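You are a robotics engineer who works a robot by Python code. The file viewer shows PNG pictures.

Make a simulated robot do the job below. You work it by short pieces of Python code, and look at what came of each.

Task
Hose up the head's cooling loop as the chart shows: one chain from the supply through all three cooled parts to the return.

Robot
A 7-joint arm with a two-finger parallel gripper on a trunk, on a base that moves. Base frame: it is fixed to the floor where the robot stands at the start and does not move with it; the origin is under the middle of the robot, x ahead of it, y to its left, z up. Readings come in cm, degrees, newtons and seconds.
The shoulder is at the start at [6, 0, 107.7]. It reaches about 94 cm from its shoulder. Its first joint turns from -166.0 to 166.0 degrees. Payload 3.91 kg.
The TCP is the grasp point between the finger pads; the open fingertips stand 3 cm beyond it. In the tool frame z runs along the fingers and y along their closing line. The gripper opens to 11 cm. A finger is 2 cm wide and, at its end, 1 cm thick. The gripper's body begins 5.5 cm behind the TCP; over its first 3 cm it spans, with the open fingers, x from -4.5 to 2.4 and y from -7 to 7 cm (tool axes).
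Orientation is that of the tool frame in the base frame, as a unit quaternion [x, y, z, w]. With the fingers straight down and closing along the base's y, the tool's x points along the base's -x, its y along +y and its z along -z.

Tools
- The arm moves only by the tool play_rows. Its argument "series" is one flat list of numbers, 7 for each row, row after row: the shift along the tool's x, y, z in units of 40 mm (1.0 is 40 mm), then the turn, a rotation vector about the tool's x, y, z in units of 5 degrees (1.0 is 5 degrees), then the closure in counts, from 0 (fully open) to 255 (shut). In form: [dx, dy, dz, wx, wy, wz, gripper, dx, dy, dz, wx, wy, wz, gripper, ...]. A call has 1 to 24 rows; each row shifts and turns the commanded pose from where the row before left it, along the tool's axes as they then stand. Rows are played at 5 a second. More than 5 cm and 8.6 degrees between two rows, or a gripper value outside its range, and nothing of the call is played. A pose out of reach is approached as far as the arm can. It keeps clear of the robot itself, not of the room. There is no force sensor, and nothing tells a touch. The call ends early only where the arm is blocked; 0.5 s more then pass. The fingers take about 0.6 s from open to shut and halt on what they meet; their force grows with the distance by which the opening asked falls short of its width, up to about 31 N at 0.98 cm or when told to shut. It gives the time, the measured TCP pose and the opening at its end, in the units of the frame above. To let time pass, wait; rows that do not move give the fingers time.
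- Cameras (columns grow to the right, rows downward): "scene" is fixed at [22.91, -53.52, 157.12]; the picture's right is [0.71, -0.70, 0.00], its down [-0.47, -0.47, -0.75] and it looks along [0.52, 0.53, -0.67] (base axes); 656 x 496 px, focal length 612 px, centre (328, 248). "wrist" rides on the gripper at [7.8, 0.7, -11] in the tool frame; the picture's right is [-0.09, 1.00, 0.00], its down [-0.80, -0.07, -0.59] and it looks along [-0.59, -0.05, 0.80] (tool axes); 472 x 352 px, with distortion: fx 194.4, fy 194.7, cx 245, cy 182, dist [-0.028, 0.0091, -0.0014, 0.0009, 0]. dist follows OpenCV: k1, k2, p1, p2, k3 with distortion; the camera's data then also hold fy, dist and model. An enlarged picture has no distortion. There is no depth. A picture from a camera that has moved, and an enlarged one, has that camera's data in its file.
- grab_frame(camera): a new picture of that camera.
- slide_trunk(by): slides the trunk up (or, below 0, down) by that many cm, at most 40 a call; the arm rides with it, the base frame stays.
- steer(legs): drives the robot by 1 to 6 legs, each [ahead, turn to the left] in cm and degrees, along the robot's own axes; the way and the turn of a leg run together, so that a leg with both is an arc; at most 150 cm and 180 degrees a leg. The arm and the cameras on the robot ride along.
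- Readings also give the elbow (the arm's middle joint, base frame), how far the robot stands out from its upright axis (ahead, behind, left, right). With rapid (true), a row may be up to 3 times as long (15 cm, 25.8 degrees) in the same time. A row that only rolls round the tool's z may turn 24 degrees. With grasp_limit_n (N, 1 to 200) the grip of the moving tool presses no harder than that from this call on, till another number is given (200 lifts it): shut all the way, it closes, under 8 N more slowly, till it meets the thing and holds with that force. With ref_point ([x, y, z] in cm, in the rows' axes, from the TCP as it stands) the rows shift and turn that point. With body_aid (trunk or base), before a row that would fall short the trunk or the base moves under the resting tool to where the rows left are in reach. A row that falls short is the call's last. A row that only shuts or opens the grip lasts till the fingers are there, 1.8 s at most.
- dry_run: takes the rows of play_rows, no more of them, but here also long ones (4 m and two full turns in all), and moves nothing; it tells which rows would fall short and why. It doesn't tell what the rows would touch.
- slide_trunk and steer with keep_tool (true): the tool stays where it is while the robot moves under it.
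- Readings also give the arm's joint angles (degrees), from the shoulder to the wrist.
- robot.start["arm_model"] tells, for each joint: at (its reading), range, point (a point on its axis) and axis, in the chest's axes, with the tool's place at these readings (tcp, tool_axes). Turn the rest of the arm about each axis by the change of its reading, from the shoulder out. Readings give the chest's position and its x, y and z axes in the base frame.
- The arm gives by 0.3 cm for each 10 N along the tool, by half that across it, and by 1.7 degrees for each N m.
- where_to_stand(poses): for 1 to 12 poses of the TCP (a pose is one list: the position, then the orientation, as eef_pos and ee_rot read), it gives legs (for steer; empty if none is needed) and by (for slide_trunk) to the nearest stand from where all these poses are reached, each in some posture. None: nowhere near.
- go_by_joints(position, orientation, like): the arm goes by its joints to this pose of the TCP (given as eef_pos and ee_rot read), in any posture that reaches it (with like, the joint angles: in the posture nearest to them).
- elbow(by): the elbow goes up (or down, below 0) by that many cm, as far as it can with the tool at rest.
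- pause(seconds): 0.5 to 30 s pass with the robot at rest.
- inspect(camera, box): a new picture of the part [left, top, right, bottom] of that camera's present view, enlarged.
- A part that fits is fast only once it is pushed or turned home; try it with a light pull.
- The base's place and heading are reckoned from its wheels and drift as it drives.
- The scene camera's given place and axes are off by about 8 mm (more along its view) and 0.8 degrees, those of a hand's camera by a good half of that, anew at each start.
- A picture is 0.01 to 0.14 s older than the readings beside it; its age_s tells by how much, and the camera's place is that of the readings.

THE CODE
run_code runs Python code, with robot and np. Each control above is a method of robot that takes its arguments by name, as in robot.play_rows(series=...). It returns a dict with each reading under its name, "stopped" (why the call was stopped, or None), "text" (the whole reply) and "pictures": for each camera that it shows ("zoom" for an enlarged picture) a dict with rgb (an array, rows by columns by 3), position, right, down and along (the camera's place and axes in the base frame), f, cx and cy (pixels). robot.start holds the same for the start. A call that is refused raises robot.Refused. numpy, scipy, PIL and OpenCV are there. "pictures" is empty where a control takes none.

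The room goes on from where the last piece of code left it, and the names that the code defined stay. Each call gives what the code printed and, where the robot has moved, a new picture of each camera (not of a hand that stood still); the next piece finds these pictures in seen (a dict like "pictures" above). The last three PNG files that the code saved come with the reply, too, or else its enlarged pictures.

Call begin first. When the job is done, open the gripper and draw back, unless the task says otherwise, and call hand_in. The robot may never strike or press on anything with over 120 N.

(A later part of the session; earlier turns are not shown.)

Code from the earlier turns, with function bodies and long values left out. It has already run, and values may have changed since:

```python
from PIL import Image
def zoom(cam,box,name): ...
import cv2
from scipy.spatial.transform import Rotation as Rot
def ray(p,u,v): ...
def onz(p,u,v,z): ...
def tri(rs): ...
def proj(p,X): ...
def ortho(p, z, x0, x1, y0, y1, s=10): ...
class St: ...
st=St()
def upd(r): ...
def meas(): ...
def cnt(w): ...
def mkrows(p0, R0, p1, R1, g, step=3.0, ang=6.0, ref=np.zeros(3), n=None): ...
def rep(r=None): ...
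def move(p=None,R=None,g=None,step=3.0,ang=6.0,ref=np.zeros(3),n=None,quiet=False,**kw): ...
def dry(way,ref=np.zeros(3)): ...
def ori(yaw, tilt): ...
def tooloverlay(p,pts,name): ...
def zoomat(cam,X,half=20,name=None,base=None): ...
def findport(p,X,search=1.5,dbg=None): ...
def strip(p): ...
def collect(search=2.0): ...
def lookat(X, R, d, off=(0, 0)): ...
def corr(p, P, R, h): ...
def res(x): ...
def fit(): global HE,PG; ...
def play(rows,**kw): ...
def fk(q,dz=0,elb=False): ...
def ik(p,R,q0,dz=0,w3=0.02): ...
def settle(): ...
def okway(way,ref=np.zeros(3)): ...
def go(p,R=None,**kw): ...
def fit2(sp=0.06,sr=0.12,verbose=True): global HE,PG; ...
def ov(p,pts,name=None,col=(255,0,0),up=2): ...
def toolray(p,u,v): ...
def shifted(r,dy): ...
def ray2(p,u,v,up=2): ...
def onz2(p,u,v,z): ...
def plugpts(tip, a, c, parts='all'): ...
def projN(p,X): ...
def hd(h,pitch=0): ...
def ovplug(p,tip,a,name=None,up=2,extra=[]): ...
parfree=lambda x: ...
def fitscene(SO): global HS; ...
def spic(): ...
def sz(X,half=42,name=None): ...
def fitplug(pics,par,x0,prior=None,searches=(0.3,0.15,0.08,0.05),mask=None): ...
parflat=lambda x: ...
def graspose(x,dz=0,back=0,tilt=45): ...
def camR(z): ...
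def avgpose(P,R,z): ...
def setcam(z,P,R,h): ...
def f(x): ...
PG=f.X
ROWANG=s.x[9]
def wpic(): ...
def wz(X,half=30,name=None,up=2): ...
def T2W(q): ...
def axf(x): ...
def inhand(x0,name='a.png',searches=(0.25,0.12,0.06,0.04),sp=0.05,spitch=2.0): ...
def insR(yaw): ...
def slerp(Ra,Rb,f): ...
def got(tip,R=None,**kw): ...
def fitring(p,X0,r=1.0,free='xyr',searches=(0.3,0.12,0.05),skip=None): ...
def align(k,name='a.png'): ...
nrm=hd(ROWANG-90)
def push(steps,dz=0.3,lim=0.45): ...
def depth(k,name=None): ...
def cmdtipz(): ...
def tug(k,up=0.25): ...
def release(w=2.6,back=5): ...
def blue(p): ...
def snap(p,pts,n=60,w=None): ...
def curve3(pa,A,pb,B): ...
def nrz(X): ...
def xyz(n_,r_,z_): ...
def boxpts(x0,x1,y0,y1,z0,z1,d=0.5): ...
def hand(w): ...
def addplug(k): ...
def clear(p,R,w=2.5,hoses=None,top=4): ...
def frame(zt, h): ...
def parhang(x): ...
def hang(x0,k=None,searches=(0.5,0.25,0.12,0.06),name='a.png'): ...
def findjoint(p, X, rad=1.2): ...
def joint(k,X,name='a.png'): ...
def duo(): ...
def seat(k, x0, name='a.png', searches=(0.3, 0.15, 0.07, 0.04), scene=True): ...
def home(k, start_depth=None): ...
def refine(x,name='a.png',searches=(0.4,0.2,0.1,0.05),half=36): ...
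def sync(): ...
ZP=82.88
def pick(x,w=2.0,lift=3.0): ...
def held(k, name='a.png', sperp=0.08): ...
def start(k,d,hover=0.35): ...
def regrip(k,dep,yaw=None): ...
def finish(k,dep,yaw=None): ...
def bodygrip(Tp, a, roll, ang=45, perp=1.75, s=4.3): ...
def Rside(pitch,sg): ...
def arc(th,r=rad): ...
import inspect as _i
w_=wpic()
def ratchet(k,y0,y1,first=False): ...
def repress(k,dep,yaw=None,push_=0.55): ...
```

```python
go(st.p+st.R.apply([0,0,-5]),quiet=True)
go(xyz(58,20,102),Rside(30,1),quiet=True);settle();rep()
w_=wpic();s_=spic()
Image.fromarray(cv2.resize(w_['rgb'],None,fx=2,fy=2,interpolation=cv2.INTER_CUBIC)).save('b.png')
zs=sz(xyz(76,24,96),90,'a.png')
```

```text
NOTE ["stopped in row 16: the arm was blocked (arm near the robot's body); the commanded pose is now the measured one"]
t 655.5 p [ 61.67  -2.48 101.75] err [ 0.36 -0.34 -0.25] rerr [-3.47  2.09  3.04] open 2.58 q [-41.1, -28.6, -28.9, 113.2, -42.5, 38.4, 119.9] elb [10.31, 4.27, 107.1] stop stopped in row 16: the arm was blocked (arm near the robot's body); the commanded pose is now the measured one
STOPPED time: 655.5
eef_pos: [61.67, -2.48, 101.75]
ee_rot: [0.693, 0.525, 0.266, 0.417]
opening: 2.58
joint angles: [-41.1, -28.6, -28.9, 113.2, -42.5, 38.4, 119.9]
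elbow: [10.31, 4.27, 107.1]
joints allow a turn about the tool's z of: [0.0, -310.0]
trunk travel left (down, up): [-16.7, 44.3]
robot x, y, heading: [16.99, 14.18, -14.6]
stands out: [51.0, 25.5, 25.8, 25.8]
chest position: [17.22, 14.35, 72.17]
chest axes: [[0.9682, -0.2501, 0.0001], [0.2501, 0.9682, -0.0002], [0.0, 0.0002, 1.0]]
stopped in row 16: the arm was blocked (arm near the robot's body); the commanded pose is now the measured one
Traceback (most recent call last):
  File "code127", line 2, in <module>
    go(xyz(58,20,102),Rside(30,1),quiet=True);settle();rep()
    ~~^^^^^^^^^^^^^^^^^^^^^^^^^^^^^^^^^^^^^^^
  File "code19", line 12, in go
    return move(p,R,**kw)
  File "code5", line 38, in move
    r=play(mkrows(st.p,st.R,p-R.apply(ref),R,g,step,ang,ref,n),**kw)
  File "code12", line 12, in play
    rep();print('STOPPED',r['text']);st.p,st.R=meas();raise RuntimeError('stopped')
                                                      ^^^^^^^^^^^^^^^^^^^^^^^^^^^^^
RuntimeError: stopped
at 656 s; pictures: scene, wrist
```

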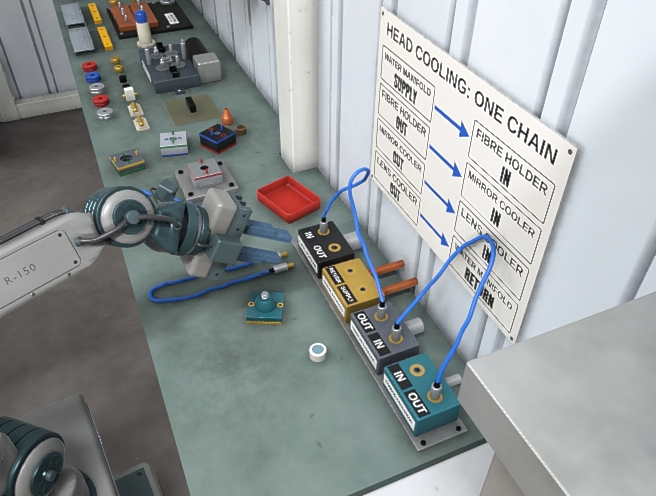

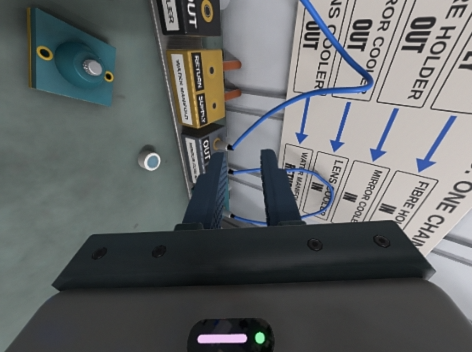

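```python
sync();w_=wpic();s_=spic()
B_=snap(w_,[(233,146),(260,120),(295,98),(330,91),(360,90),(371,82),(358,66),(335,45),(305,3)],n=60,w=4)
A_=snap(s_,[(380,298),(374,270),(364,240),(357,210),(353,190),(356,176),(365,169)],n=20,w=3)
C_=curve3(s_,A_,w_,B_);print(np.c_[nrz(C_[:,:3]),C_[:,3]].round(2))
HC=C_[:,:3]
zs=sz(xyz(76,24,96),90,'a.png')
```

```text
[[ 74.17  13.75  90.53   0.01]
 [ 74.31  14.59  91.22   0.02]
 [ 74.55  15.43  91.91   0.01]
 [ 74.51  16.26  92.66   0.01]
 [ 74.33  17.04  93.43   0.  ]
 [ 74.25  17.81  94.2    0.01]
 [ 74.17  18.59  95.     0.01]
 [ 74.12  19.32  95.81   0.01]
 [ 74.03  20.04  96.66   0.  ]
 [ 73.88  20.72  97.54   0.02]
 [ 73.85  21.36  98.46   0.01]
 [ 73.86  21.94  99.41   0.01]
 [ 73.8   22.45 100.43   0.  ]
 [ 73.66  22.89 101.46   0.01]
 [ 73.55  23.26 102.59   0.  ]
 [ 73.41  23.55 103.78   0.01]
 [ 76.37  29.13 100.66   0.  ]
 [ 75.01  26.32 104.36   0.  ]
 [ 74.79  24.36 106.79   0.  ]
 [ 76.12  24.53 106.71   0.07]]
at 656 s; pictures: scene, wrist, a.png
```

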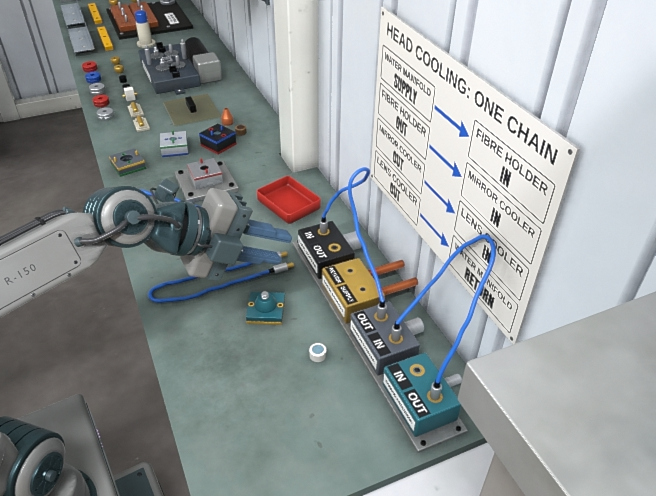

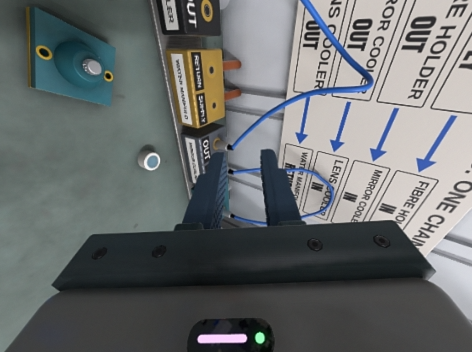

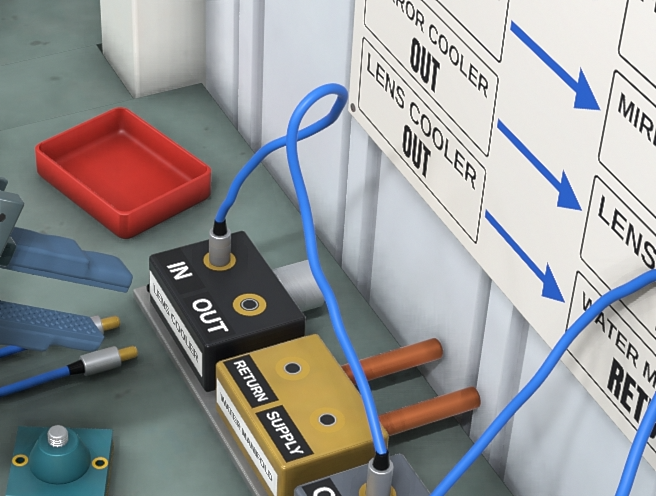

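```python
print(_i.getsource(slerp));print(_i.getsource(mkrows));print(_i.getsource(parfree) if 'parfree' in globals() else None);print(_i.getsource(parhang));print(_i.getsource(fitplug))
s_=spic()
tB1=onz(s_,288,254,ZP);tB2=onz(s_,293.5,265.5,ZP);print(tB1,nrz(tB1),tB2,nrz(tB2))
xB1=np.array([tB1[0],tB1[1],-22.])
pH,RH=graspose(xB1,7)
Ra=ori(-21,45)
def roll(R,a): return R*Rot.from_euler('z',a,degrees=True)
way=[(xyz(58,28,102),Ra),(xyz(58,32,101),roll(Ra,-90)),(pH+[0,0,3],roll(Ra,-170)),(pH,RH)]
print(okway(way))
for p_,R_ in way: print(nrz(p_),clear(p_,R_,2.5,{'C':HC}))
```

```text
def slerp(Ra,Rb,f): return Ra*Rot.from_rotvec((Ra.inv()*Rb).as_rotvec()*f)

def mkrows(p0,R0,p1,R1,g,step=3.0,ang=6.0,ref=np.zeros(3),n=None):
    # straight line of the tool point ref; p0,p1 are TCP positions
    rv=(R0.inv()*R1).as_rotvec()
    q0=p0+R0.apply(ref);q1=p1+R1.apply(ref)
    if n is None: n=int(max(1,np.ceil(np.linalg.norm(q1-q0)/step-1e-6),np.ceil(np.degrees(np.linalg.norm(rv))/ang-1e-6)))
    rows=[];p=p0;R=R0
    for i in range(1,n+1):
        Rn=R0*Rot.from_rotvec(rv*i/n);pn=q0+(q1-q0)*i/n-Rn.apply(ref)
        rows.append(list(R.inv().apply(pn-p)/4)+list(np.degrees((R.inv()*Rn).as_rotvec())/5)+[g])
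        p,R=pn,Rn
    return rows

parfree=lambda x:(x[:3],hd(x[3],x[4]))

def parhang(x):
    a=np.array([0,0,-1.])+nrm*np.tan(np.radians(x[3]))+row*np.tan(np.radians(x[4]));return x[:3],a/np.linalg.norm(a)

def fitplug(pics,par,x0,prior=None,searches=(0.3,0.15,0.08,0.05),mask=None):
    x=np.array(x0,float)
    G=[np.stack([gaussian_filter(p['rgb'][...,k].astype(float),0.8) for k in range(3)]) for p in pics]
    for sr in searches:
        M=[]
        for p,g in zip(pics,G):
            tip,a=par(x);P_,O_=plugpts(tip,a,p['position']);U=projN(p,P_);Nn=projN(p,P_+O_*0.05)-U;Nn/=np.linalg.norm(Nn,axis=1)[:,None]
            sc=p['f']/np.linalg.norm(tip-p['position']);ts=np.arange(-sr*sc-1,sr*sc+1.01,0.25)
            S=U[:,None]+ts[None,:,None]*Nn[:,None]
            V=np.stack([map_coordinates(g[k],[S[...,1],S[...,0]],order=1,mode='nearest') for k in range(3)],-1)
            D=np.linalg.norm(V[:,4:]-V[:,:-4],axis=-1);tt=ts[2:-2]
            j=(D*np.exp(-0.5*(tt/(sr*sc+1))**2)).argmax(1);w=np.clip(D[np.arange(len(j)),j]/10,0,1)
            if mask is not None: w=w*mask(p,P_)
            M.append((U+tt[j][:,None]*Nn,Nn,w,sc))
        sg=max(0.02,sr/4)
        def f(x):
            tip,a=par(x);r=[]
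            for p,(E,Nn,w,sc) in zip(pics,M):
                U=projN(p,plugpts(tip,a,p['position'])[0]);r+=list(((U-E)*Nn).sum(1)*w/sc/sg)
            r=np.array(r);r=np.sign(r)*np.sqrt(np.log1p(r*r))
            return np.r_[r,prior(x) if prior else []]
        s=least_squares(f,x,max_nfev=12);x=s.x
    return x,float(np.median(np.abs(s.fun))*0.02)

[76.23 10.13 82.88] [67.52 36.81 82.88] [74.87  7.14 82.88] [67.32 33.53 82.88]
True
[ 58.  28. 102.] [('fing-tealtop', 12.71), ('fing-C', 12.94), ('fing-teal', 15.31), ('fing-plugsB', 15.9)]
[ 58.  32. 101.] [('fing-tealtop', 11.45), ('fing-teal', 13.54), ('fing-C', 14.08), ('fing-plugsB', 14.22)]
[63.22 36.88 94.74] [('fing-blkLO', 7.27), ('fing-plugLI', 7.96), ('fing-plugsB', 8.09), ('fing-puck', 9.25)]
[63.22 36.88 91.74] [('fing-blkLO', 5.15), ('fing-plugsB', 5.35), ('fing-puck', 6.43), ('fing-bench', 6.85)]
at 656 s; pictures: scene, wrist
```

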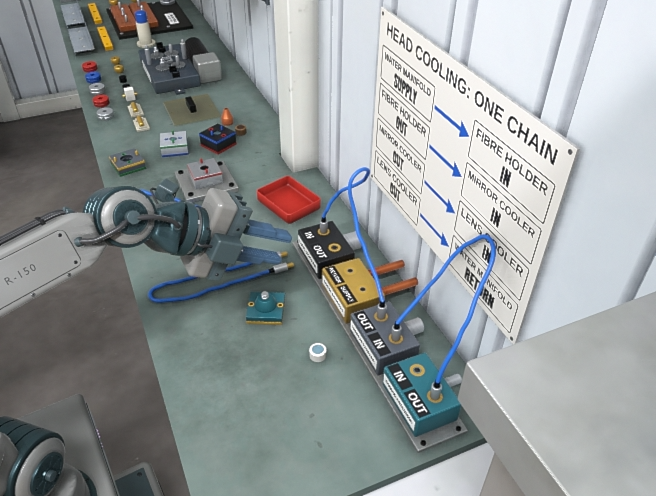

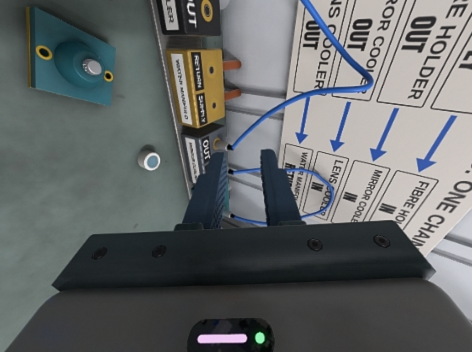

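```python
for p_,R_ in way: go(p_,R_,g=cnt(2.0),ang=8)
settle()
wz((tB1+tB2)/2-nrm*3,70,'a.png');sz((tB1+tB2)/2-nrm*3,50,'b.png')
```

```text
t 659.0 p [ 64.13   5.19 102.  ] err [-0.05 -0.13  0.  ] rerr [ 0.03  0.16 -0.08] open 1.97 q [-70.1, -24.1, -38.3, 101.3, -44.4, 63.4, 43.9] elb [17.78, 0.95, 107.88] stop None
t 662.0 p [ 65.58   9.1  100.85] err [-0.04  0.04 -0.15] rerr [ 0.25 -0.13  0.11] open 1.97 q [-89.2, -26.7, -45.1, 101.7, -54.7, 69.5, -34.3] elb [21.81, -2.2, 106.87] stop None
t 664.5 p [72.33 11.47 94.7 ] err [ 0.09 -0.27 -0.04] rerr [0.19 0.18 0.18] open 1.97 q [-114.2, -26.8, -67.5, 102.5, -64.5, 65.6, -104.3] elb [29.14, -2.26, 106.6] stop None
t 665.4 p [72.18 11.74 91.74] err [-0.06  0.    0.  ] rerr [0.   0.07 0.03] open 1.97 q [-114.8, -26.8, -69.4, 107.1, -67.2, 63.4, -109.3] elb [29.41, -1.99, 106.77] stop None
at 666 s; pictures: scene, wrist, a.png, b.png
```

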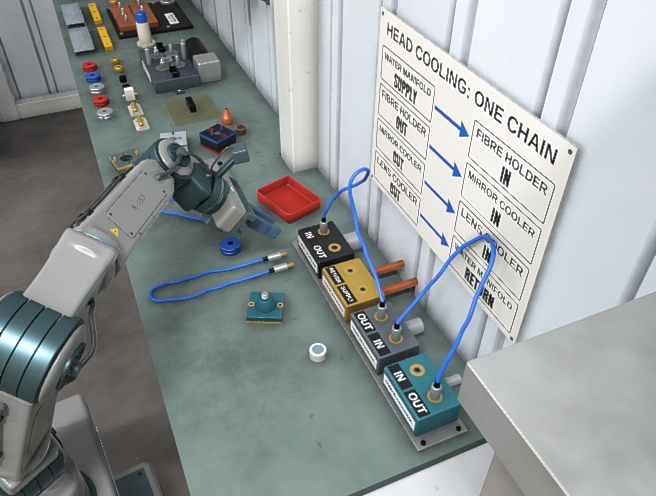

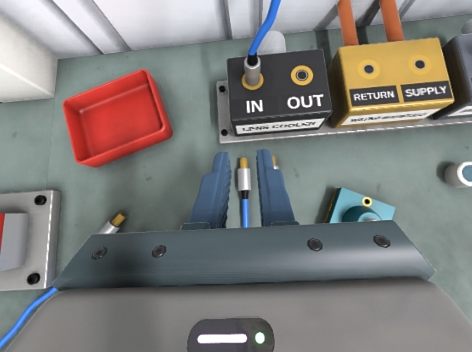

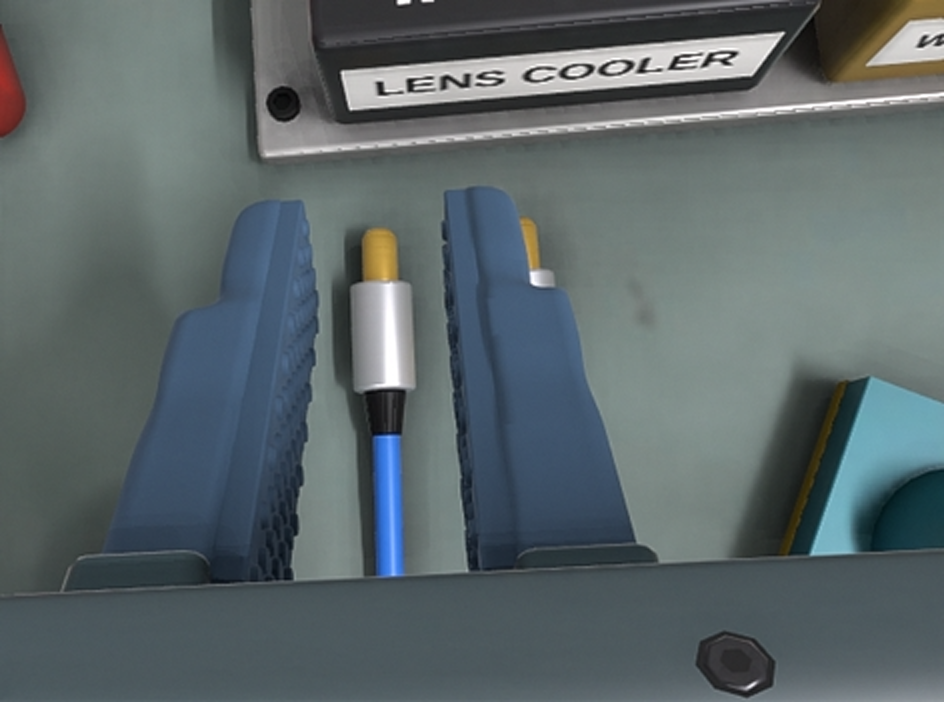

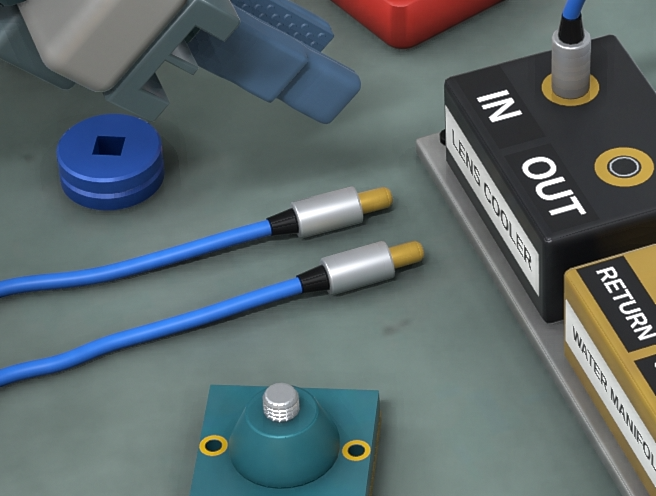

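```python
xB1=refine(xB1,'c.png')
r=pick(xB1)
sz(T2W(st.tip)-nrm*6,70,'b.png');rep()
```

```text
plug [ 76.25  10.43 -22.74] shift [ 0.02  0.3  -0.74] e 0.008 z by size 82.98
plug [ 76.3   10.44 -22.88] shift [ 0.05  0.01 -0.14] e 0.005 z by size 82.87
t 670.1 p [72.26 12.17 84.78] err [-0.07  0.06  0.04] rerr [ 0.16 -0.16  0.11] open 1.97 q [-117.6, -25.1, -76.8, 116.1, -73.1, 55.4, -98.6] elb [30.09, -1.26, 107.1] stop None
plug [ 76.24  10.43 -22.77] shift [-0.06 -0.01  0.11] e 0.005 z by size 82.87
tip in tool [ 1.68 -0.01  4.45] s 4.330688078490857 perp 1.9546320316608292
t 671.2 p [72.22 12.21 84.77] err [-0.11  0.1   0.03] rerr [-0.22 -0.55  0.24] open 1.21 q [-117.4, -24.7, -76.7, 116.5, -73.6, 55.1, -98.2] elb [30.09, -0.85, 107.14] stop None
t 672.6 p [72.14 12.16 87.74] err [-0.19  0.05  0.  ] rerr [-0.22 -0.55  0.24] open 1.21 q [-115.9, -25.7, -72.9, 112.8, -70.9, 58.9, -102.4] elb [29.8, -1.6, 107.15] stop None
inhand [ 1.7   0.01  4.42 45.74  0.27] perp 1.96 s 4.3
t 673.1 p [72.15 12.15 87.74] err [-0.18  0.04  0.  ] rerr [-0.22 -0.55  0.24] open 1.21 q [-115.9, -25.7, -72.9, 112.9, -71.0, 58.8, -102.4] elb [29.8, -1.6, 107.15] stop None
at 673 s; pictures: scene, wrist, c.png, a.png, b.png
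```

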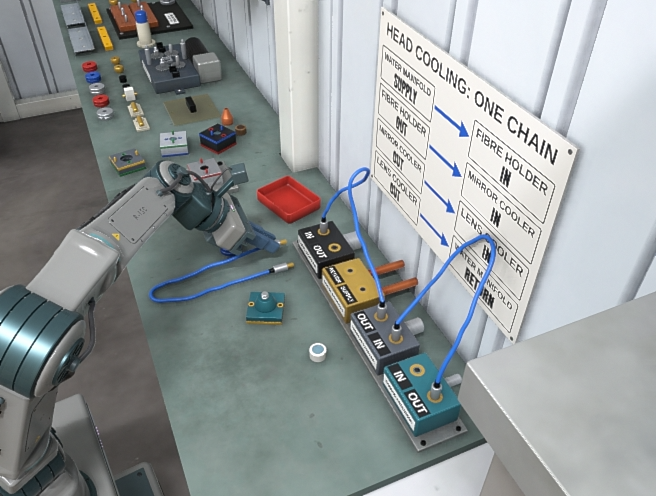

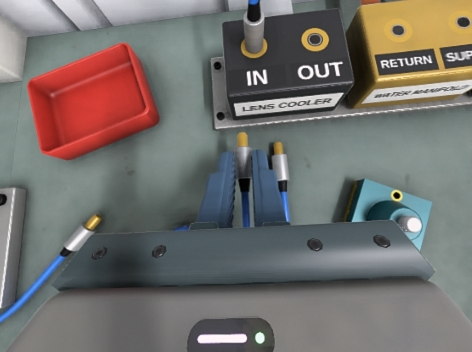

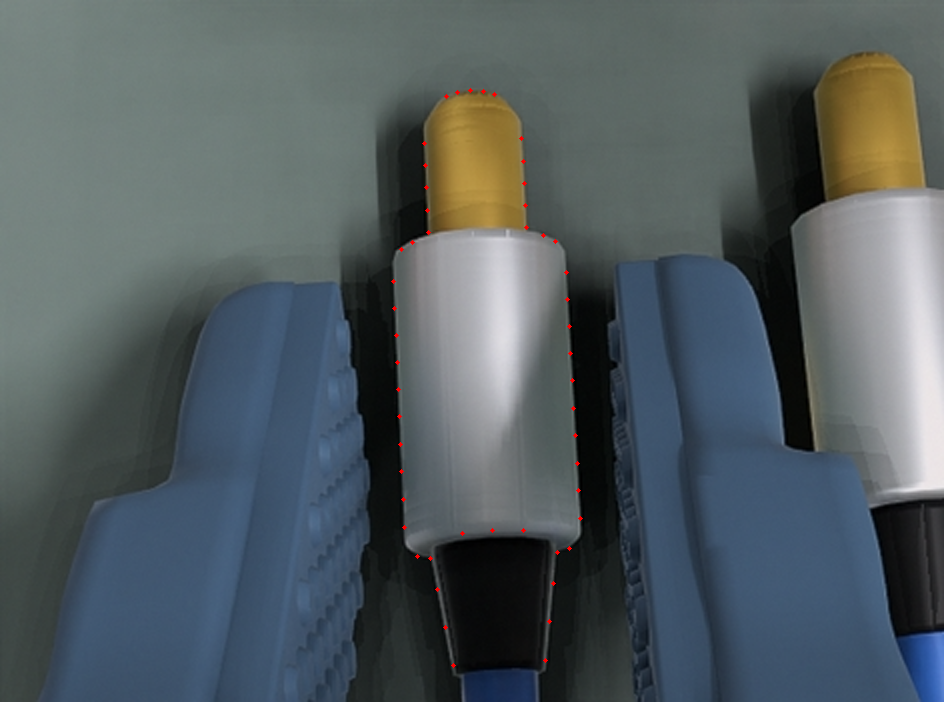

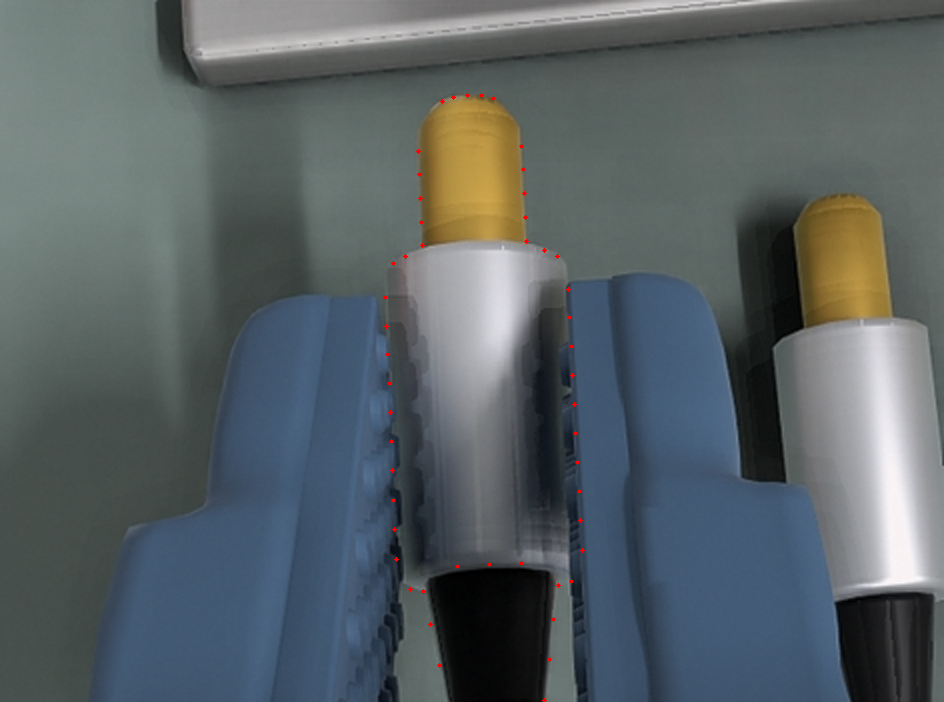

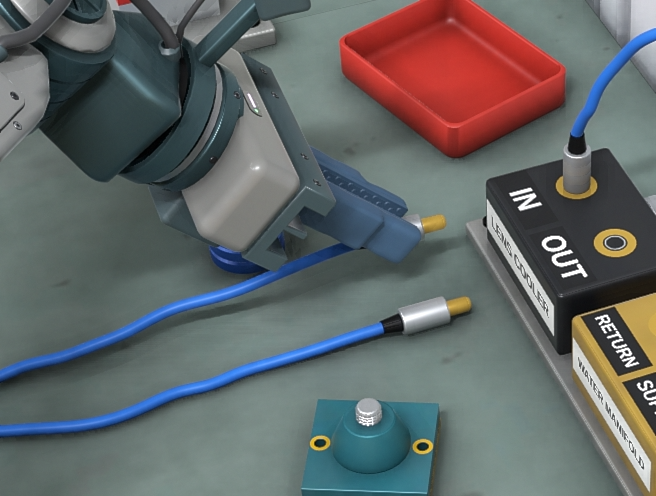

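```python
go(st.p+xyz(-3,-1,7),step=1.5,quiet=True);settle()
sz(xyz(56,33,88),80,'a.png')
upd(robot.slide_trunk(by=8));sync();rep()
sz(xyz(56,33,92),80,'b.png');print(nrz(st.p),st.r['chest position'])
```

```text
t 677.3 p [ 68.9   12.25 102.76] err [-0.07  0.08 -0.01] rerr [ 0.01 -0.06  0.08] open 1.21 q [-108.6, -28.6, -58.4, 107.5, -66.5, 69.8, -109.0] elb [27.79, -3.29, 114.85] stop None
[ 60.01  36.11 102.77] [17.28, 14.26, 80.21]
at 677 s; pictures: scene, wrist, a.png, b.png
```

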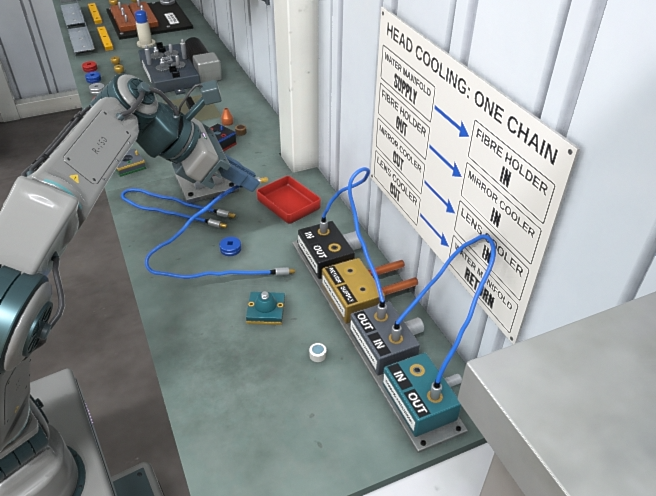

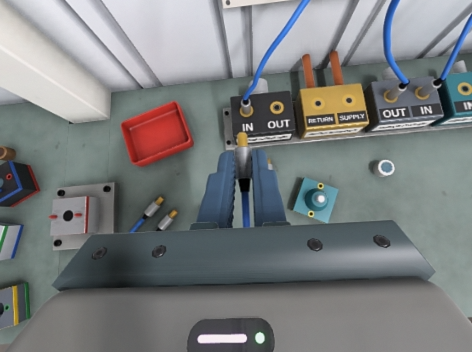

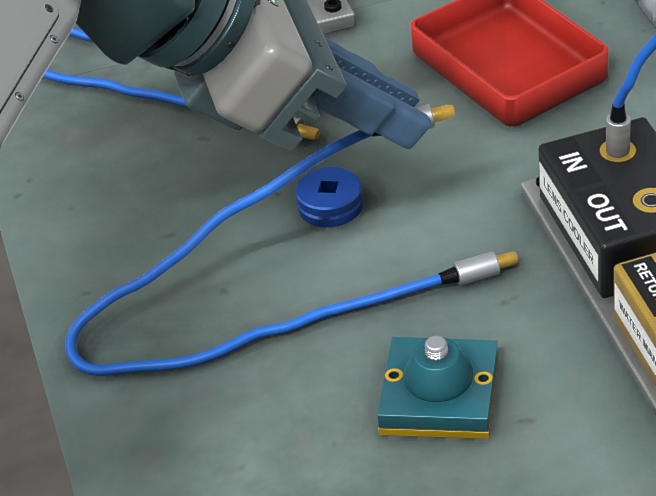

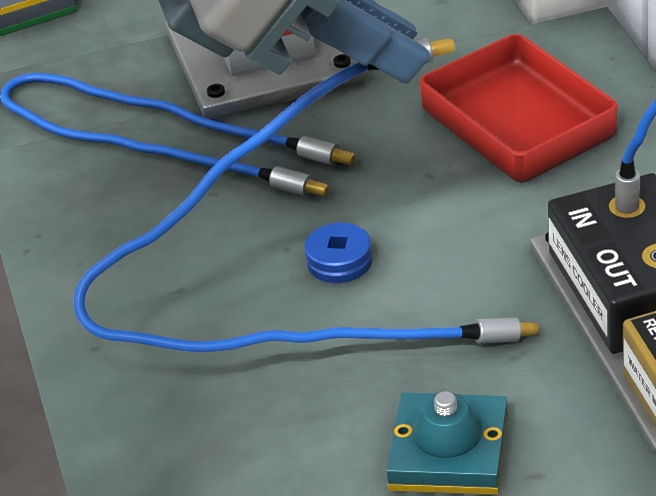

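```python
go(st.p+xyz(0,2.0,4),step=1.0,quiet=True)
upd(robot.slide_trunk(by=6));sync();rep()
sz(xyz(58,33,95),90,'a.png');print(nrz(st.p),st.r['chest position'])
```

```text
t 682.3 p [ 69.53  14.13 112.63] err [-0.05  0.03 -0.05] rerr [ 0.09 -0.05  0.04] open 1.21 q [-112.5, -25.4, -59.8, 99.6, -63.0, 73.3, -112.8] elb [28.14, -1.06, 121.38] stop None
[ 59.89  38.13 112.68] [17.28, 14.3, 86.18]
at 682 s; pictures: scene, wrist, a.png
```

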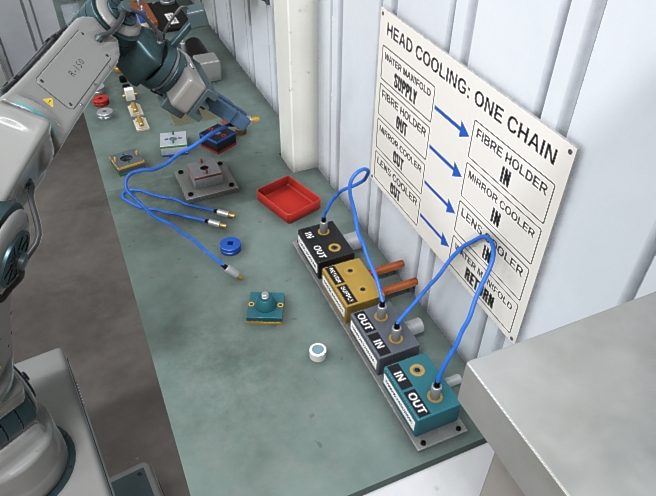

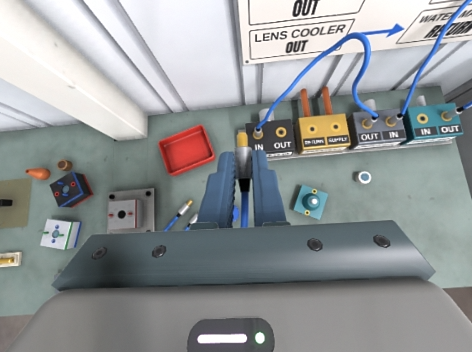

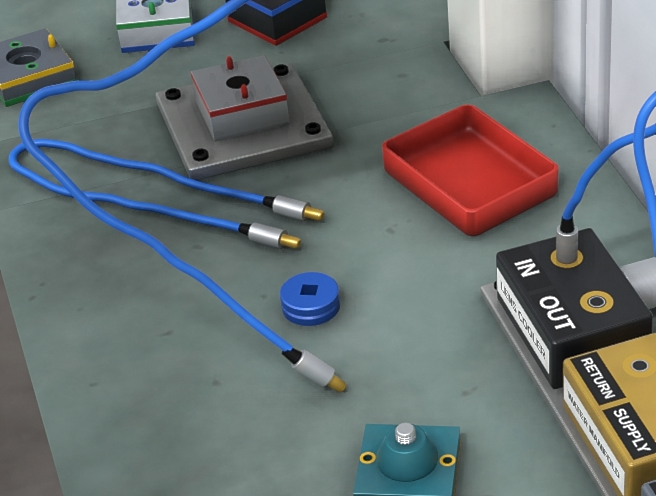

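```python
upd(robot.slide_trunk(by=12));sync();upd(robot.pause(seconds=1));rep()
print(nrz(st.p),st.r['chest position'])
Rp=st.R
way=[(xyz(58,25,125),Rp),(xyz(58,12,125),roll(Rp,45)),(xyz(58,8,125),roll(Rp,90)),(xyz(58,6,125),roll(Rp,135)),(xyz(58,4,125),insR(-21))]
print(okway(way))
for p_,R_ in way: print(nrz(p_),clear(p_,R_,1.4,{'C':HC}))
```

```text
t 687.4 p [ 69.56  14.07 124.76] err [-0.06  0.04  0.01] rerr [ 0.06 -0.04  0.09] open 1.21 q [-112.6, -25.4, -59.8, 99.5, -63.1, 73.3, -112.8] elb [28.51, -1.14, 133.3] stop None
[ 59.96  38.07 124.75] [17.35, 14.32, 98.12]
True
[ 58.  25. 125.] [('fing-C', 21.66), ('fing-wall', 23.25), ('cam-wall', 25.24), ('body-wall', 28.05)]
[ 58.  12. 125.] [('cam-cab2', 19.83), ('fing-wall', 22.68), ('body-cab2', 23.98), ('fing-C', 24.07)]
[ 58.   8. 125.] [('cam-cab2', 15.65), ('body-cab2', 21.82), ('fing-wall', 22.82), ('fing-cab2', 23.84)]
[ 58.   6. 125.] [('body-cab2', 17.29), ('cam-cab2', 19.17), ('fing-cab2', 20.71), ('fing-wall', 22.71)]
[ 58.   4. 125.] [('body-cab2', 15.19), ('fing-cab2', 18.9), ('cam-cab2', 23.05), ('fing-wall', 23.3)]
at 687 s; pictures: scene, wrist
```

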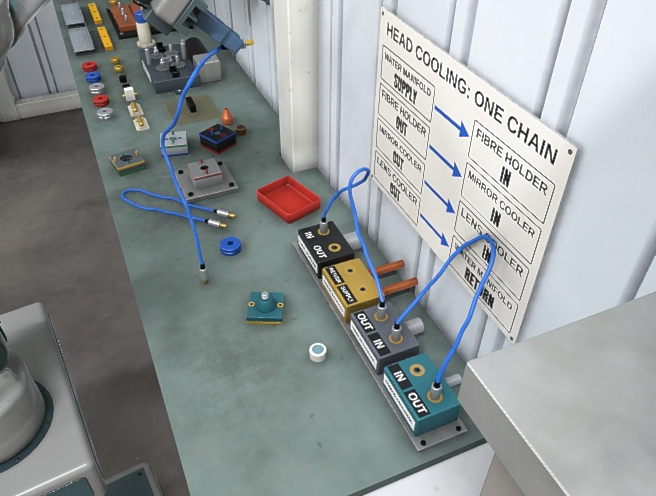

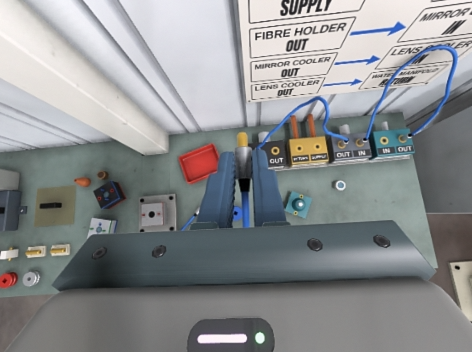

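```python
upd(robot.slide_trunk(by=8));sync()
go(st.p,roll(Rp,45),ang=4,quiet=True);upd(robot.pause(seconds=1));rep()
```

```text
t 693.4 p [ 69.7   14.13 132.66] err [ 0.19  0.08 -0.11] rerr [-0.18  0.33  0.22] open 1.21 q [-105.7, -20.7, -58.6, 99.4, -57.2, 68.4, -71.3] elb [26.64, 1.23, 142.34] stop None
at 693 s; pictures: scene, wrist
```

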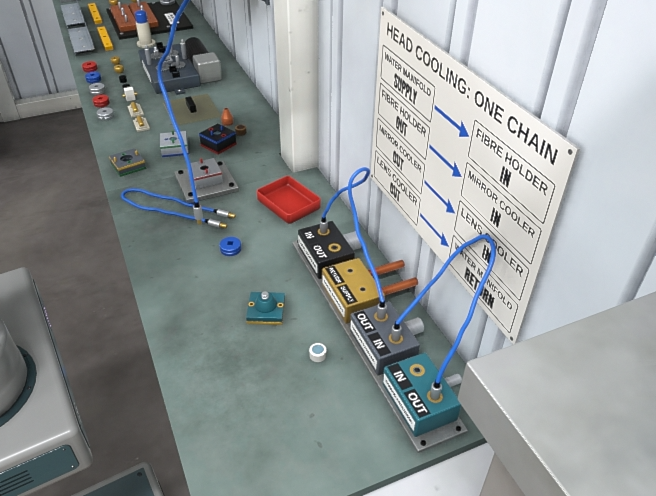

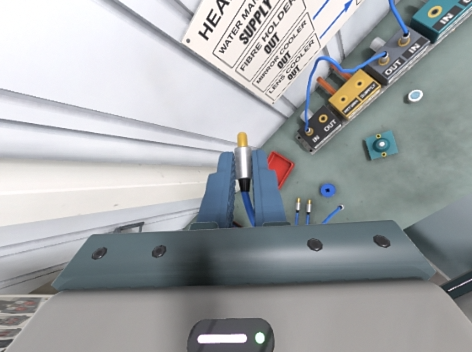

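```python
way=[(xyz(59,25,132),roll(Rp,90)),(xyz(58,12,130),roll(Rp,135)),(xyz(58,2,126),insR(-21))]
print(okway(way))
for p_,R_ in way: go(p_,R_,step=1.5,ang=5,quiet=True)
upd(robot.pause(seconds=1.5));rep()
```

```text
True
t 703.8 p [ 54.94 -18.85 125.87] err [ 0.08  0.1  -0.13] rerr [ 0.1   0.31 -0.11] open 1.21 q [-60.6, -46.8, -56.8, 112.7, -52.5, 52.7, 20.4] elb [7.02, -8.01, 133.7] stop None
at 704 s; pictures: scene, wrist
```

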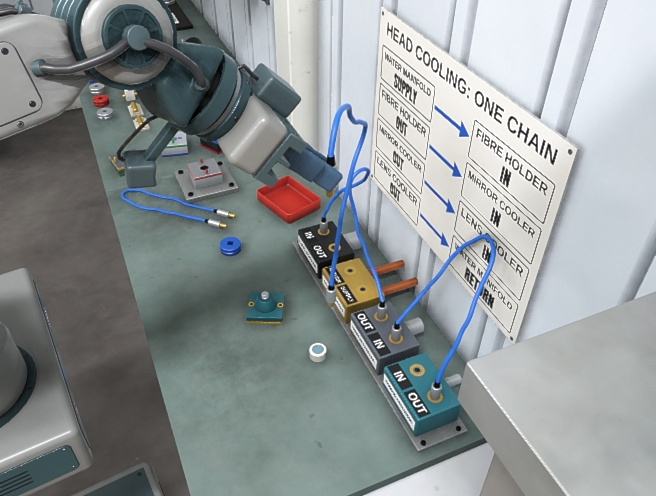

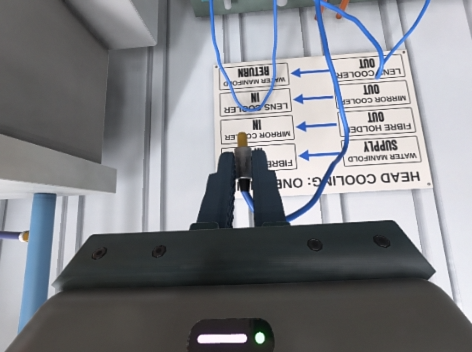

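```python
w_=wpic();s_=spic()
B_=snap(w_,[(288,218),(315,198),(340,165),(346,135),(340,100),(334,70),(324,35),(318,4)],n=60,w=4)
A_=snap(s_,[(362,135),(358,155),(351,180),(345,205),(339,235),(334,265),(331,285)],n=20,w=3)
C_=curve3(s_,A_,w_,B_);print(np.c_[nrz(C_[:,:3]),C_[:,3]].round(2))
print('held tip',nrz(T2W(st.tip)))
o,d=ray(s_,331.5,303)
for z in (92,95,98,101,104): print(z,nrz(o+d*(z-o[2])/d[2]))
```

```text
[[ 70.31  15.46 119.02   0.  ]
 [ 70.8   15.91 117.45   0.01]
 [ 70.55  15.81 116.44   0.01]
 [ 70.19  15.58 115.54   0.01]
 [ 69.8   15.32 114.64   0.  ]
 [ 69.64  15.15 113.53   0.01]
 [ 68.85  14.65 112.98   0.  ]
 [ 68.45  14.33 112.08   0.01]
 [ 68.59  14.25 110.77   0.01]
 [ 67.74  13.69 110.24   0.  ]
 [ 67.37  13.35 109.31   0.02]
 [ 67.01  13.03 108.4    0.02]
 [ 66.66  12.72 107.41   0.01]
 [ 65.87  12.21 106.83   0.01]
 [ 66.03  12.17 105.34   0.01]
 [ 65.26  11.73 104.67   0.  ]
 [ 65.16  11.64 103.67   0.24]
 [ 65.62  11.77 102.47   0.71]
 [ 65.59  11.64 101.8    1.23]
 [ 65.51  11.47 101.2    1.75]]
held tip [ 60.03   2.12 121.55]
92 [66.31 14.54 92.  ]
95 [65.15 11.96 95.  ]
98 [63.99  9.38 98.  ]
101 [ 62.84   6.79 101.  ]
104 [ 61.68   4.21 104.  ]
at 706 s; pictures: none, as the robot has not moved
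```

```python
inhand(st.ih,'a.png')
got(xyz(56,0.5,118),insR(-50),step=1.0,ang=3,quiet=True)
got(xyz(56,0.5,110),step=1.0,quiet=True)
upd(robot.pause(seconds=1.5));rep()
```

```text
inhand [ 1.69 -0.    4.49 44.2  -0.1 ] perp 1.94 s 4.4
t 715.6 p [ 51.24 -18.16 114.36] err [ 0.03 -0.   -0.04] rerr [0.06 0.14 0.09] open 1.21 q [-40.7, -27.3, -56.0, 133.5, -68.9, 34.5, 64.8] elb [10.48, 3.36, 141.01] stop None
at 716 s; pictures: scene, wrist, a.png
```

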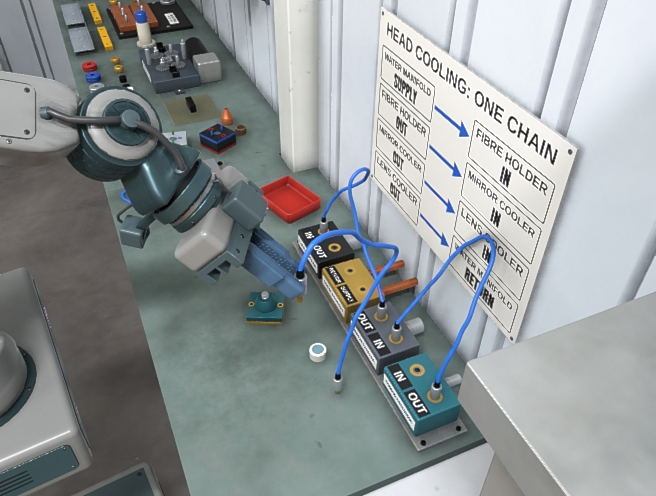

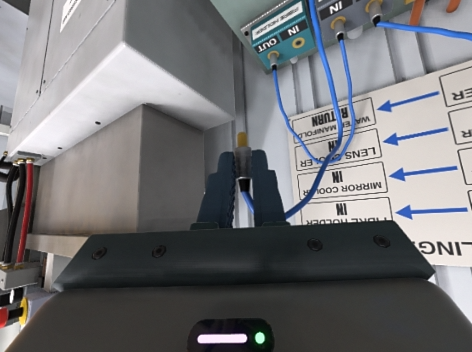

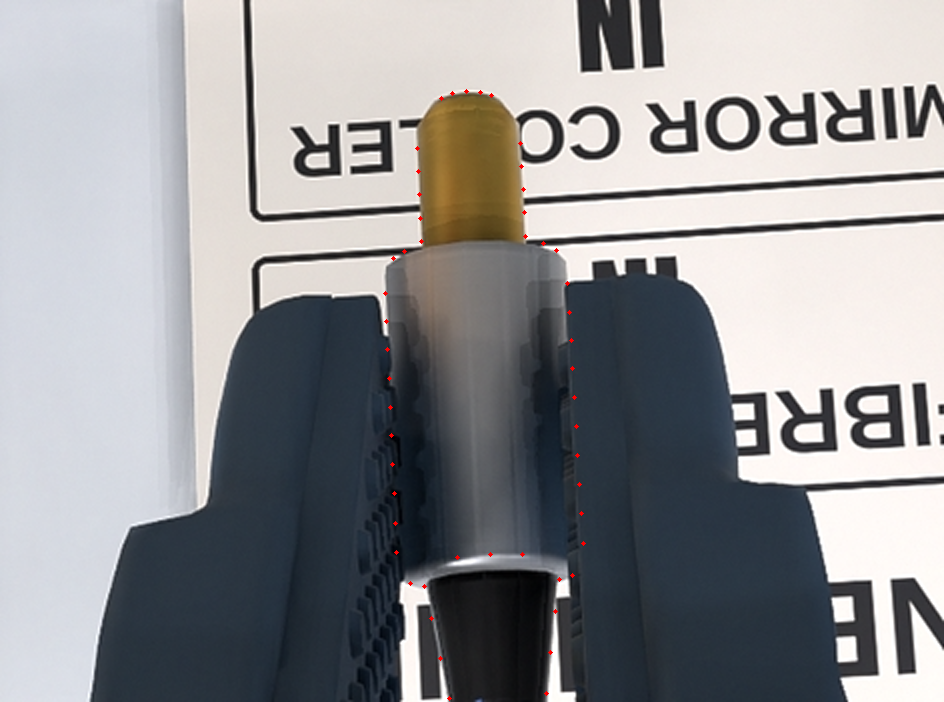

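```python
s_=spic();print([nrz(onz(s_,337,393,z)) for z in (84,85.7,87)])
p0,R0=st.p.copy(),st.R
upd(robot.slide_trunk(by=-26,keep_tool=True));print(st.r['stopped']);sync();rep();print(nrz(T2W(st.tip)))
got(xyz(57,1.2,104),insR(-50),step=1.0,quiet=True);settle()
sz(xyz(66,4,95),100,'a.png');rep()
```

```text
[array([62.92,  4.93, 84.  ]), array([62.42,  3.84, 85.7 ]), array([62.03,  3.01, 87.  ])]
None
t 722.6 p [ 51.08 -18.14 114.43] err [-0.11  0.01  0.02] rerr [ 0.02 -0.07  0.01] open 1.21 q [-48.8, -29.4, -44.4, 92.2, -47.1, 72.6, 36.4] elb [11.1, 1.35, 114.55] stop None
[ 55.96   0.5  110.01]
t 724.8 p [ 52.36 -17.82 108.55] err [-0.04  0.05  0.15] rerr [0.06 0.14 0.09] open 1.21 q [-46.8, -30.4, -45.0, 102.9, -49.5, 64.7, 42.2] elb [10.23, 1.34, 114.46] stop None
at 725 s; pictures: scene, wrist, a.png
```

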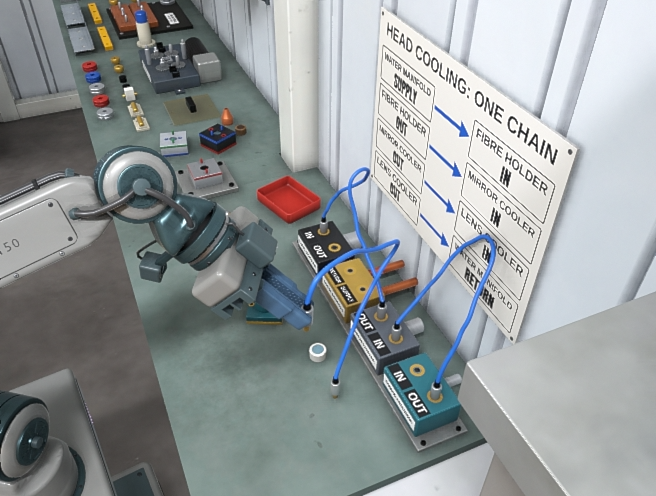

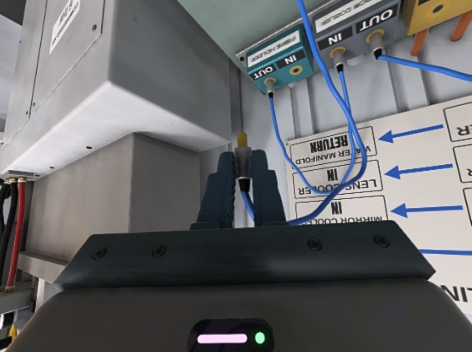

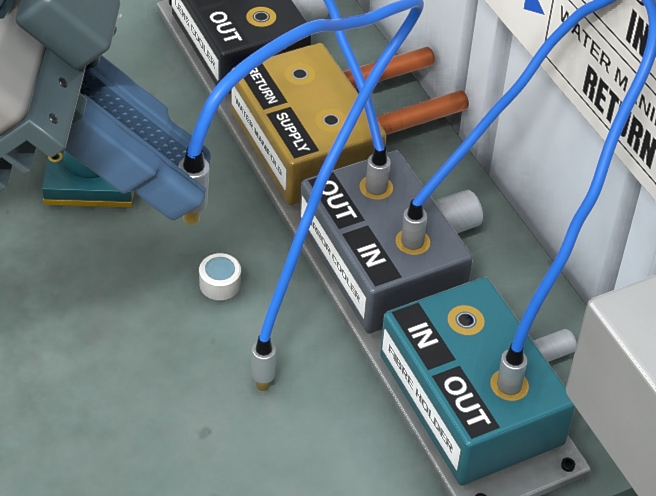

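```python
got(xyz(65,1.0,98),step=1.0,quiet=True);settle()
sz(xyz(68,4,95),100,'a.png');rep()
R_=insR(-50);print(clear(PG['FI']+[0,0,0.8]-R_.apply(st.tip),R_,1.4,top=6))
```

```text
t 727.9 p [ 59.73 -20.75 102.38] err [-0.06  0.17 -0.02] rerr [ 0.05  0.26 -0.06] open 1.21 q [-60.1, -19.5, -66.8, 103.0, -46.6, 49.5, 43.3] elb [17.83, 2.19, 116.55] stop None
[('fing-plugFO', 2.29), ('fing-blkFO', 2.49), ('fing-plugMI', 2.68), ('fing-blkMI', 3.34), ('body-plugMO', 4.89), ('body-plugMI', 4.94)]
at 728 s; pictures: scene, wrist, a.png
```

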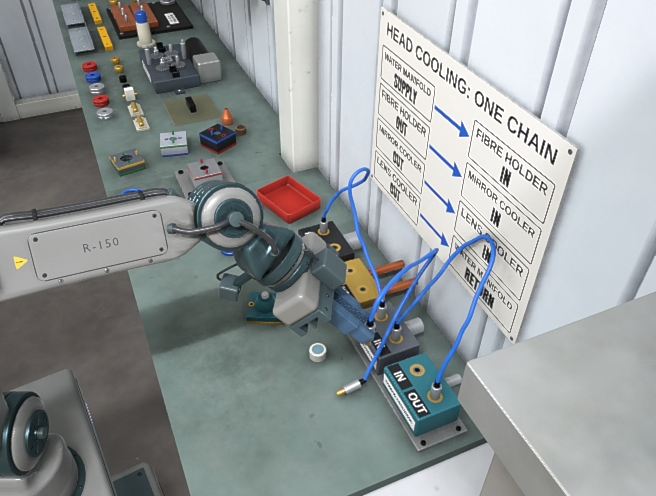

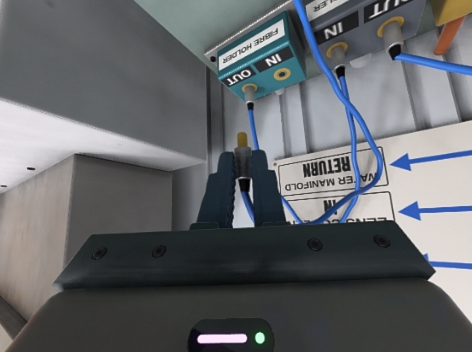

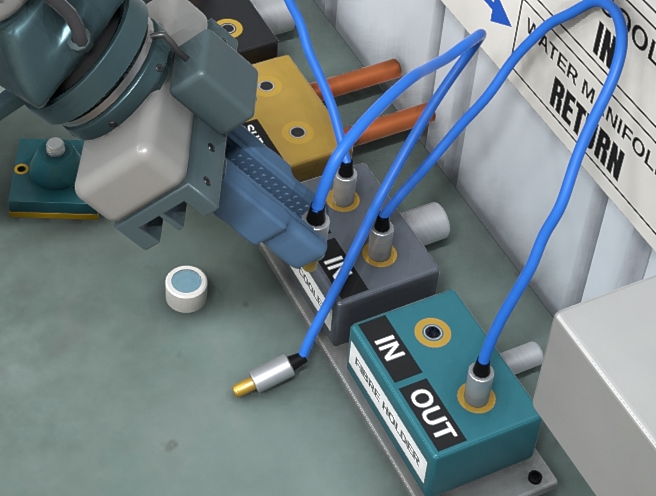

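```python
got(xyz(71,1.5,92.5),step=1.0,quiet=True)
got(PG['FI']+[0,0,1.0],step=0.8,quiet=True);settle()
sz(xyz(72,4,95),100,'b.png');rep()
sync();d,a=held('FI')
```

```text
t 732.6 p [ 68.48 -23.34  92.38] err [-0.1  -0.01 -0.1 ] rerr [ 0.05  0.26 -0.06] open 1.21 q [-104.5, -21.3, -110.7, 102.3, -59.9, 39.6, 58.6] elb [26.74, -2.14, 114.96] stop None
inhand [ 1.68 -0.01  4.51 44.81 -0.28] perp 2.00 tip-port [-0.08  0.12  0.88] lean [-0.83  0.08] ring off [ 0.01 -0.13 -0.  ]
at 734 s; pictures: scene, wrist, b.png, a.png
```

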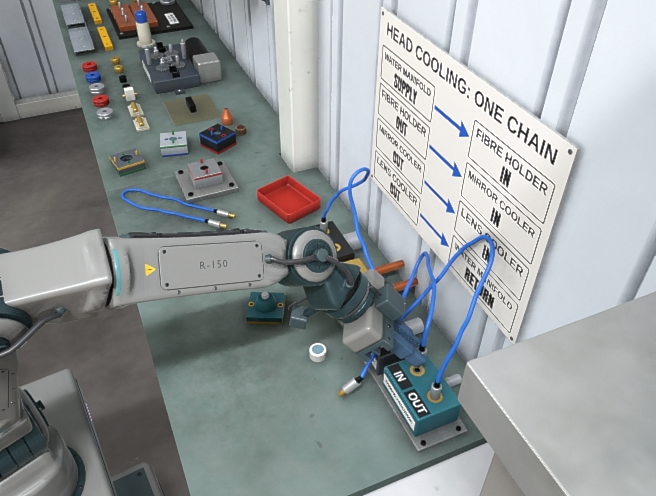

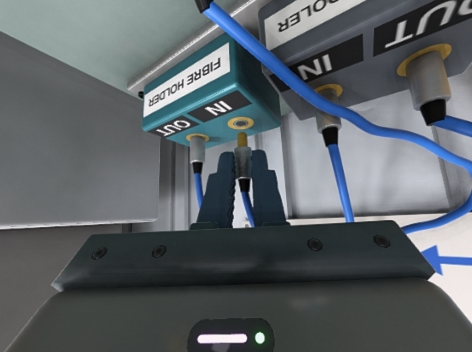

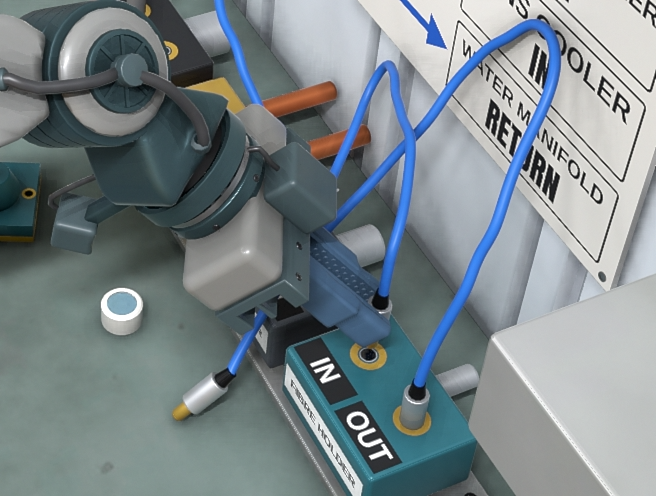

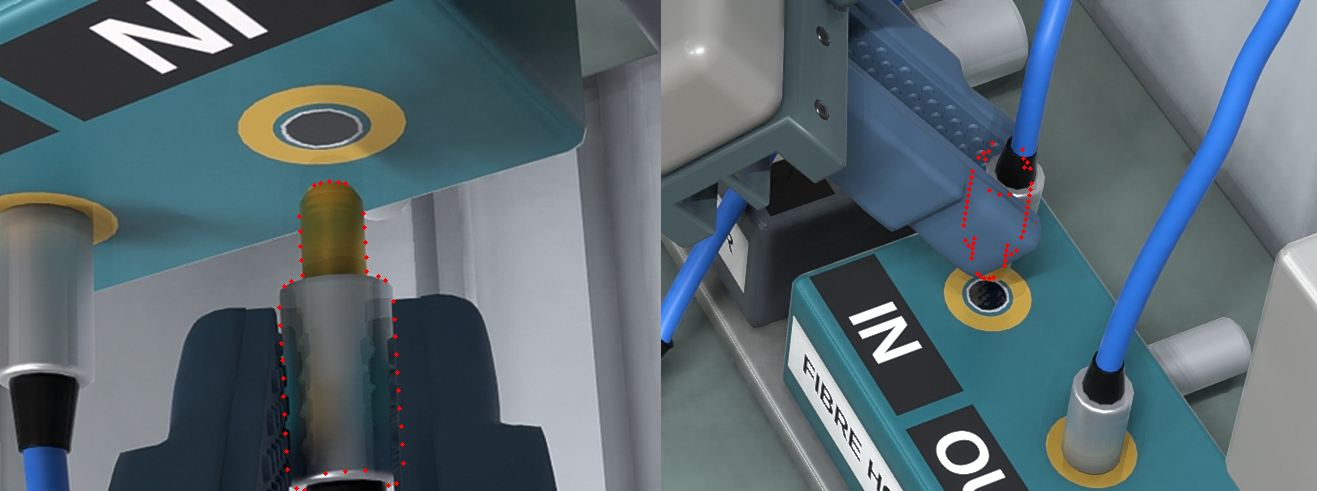

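```python
zs=sz(T2W(st.tip)+[0,0,1.5],25,'b.png')
zw=wz(T2W(st.tip)+[0,0,2.0],48,'c.png')
P,R=st.Pe,st.Re
print('scene right in nrz',nrz(zs['right']),'down',nrz(zs['down']))
print('fingertip corners')
ov(zs,[P+R.apply(q) for q in ([1,-0.6,2.8],[-1,-0.6,2.8],[1,-1.55,2.8],[-1,-1.55,2.8],[-1,0.6,2.8],[-1,1.55,2.8],[-1,-1.55,0.6],[1,-1.55,0.6])]+[T2W(st.tip-st.ax*s) for s in (0,1.3,3.7,4.7)],'a.png',up=2);
```

```text
scene right in nrz [ 0.92 -0.4  -0.  ] down [-0.27 -0.61 -0.75]
fingertip corners
at 734 s; pictures: b.png, c.png, a.png
```

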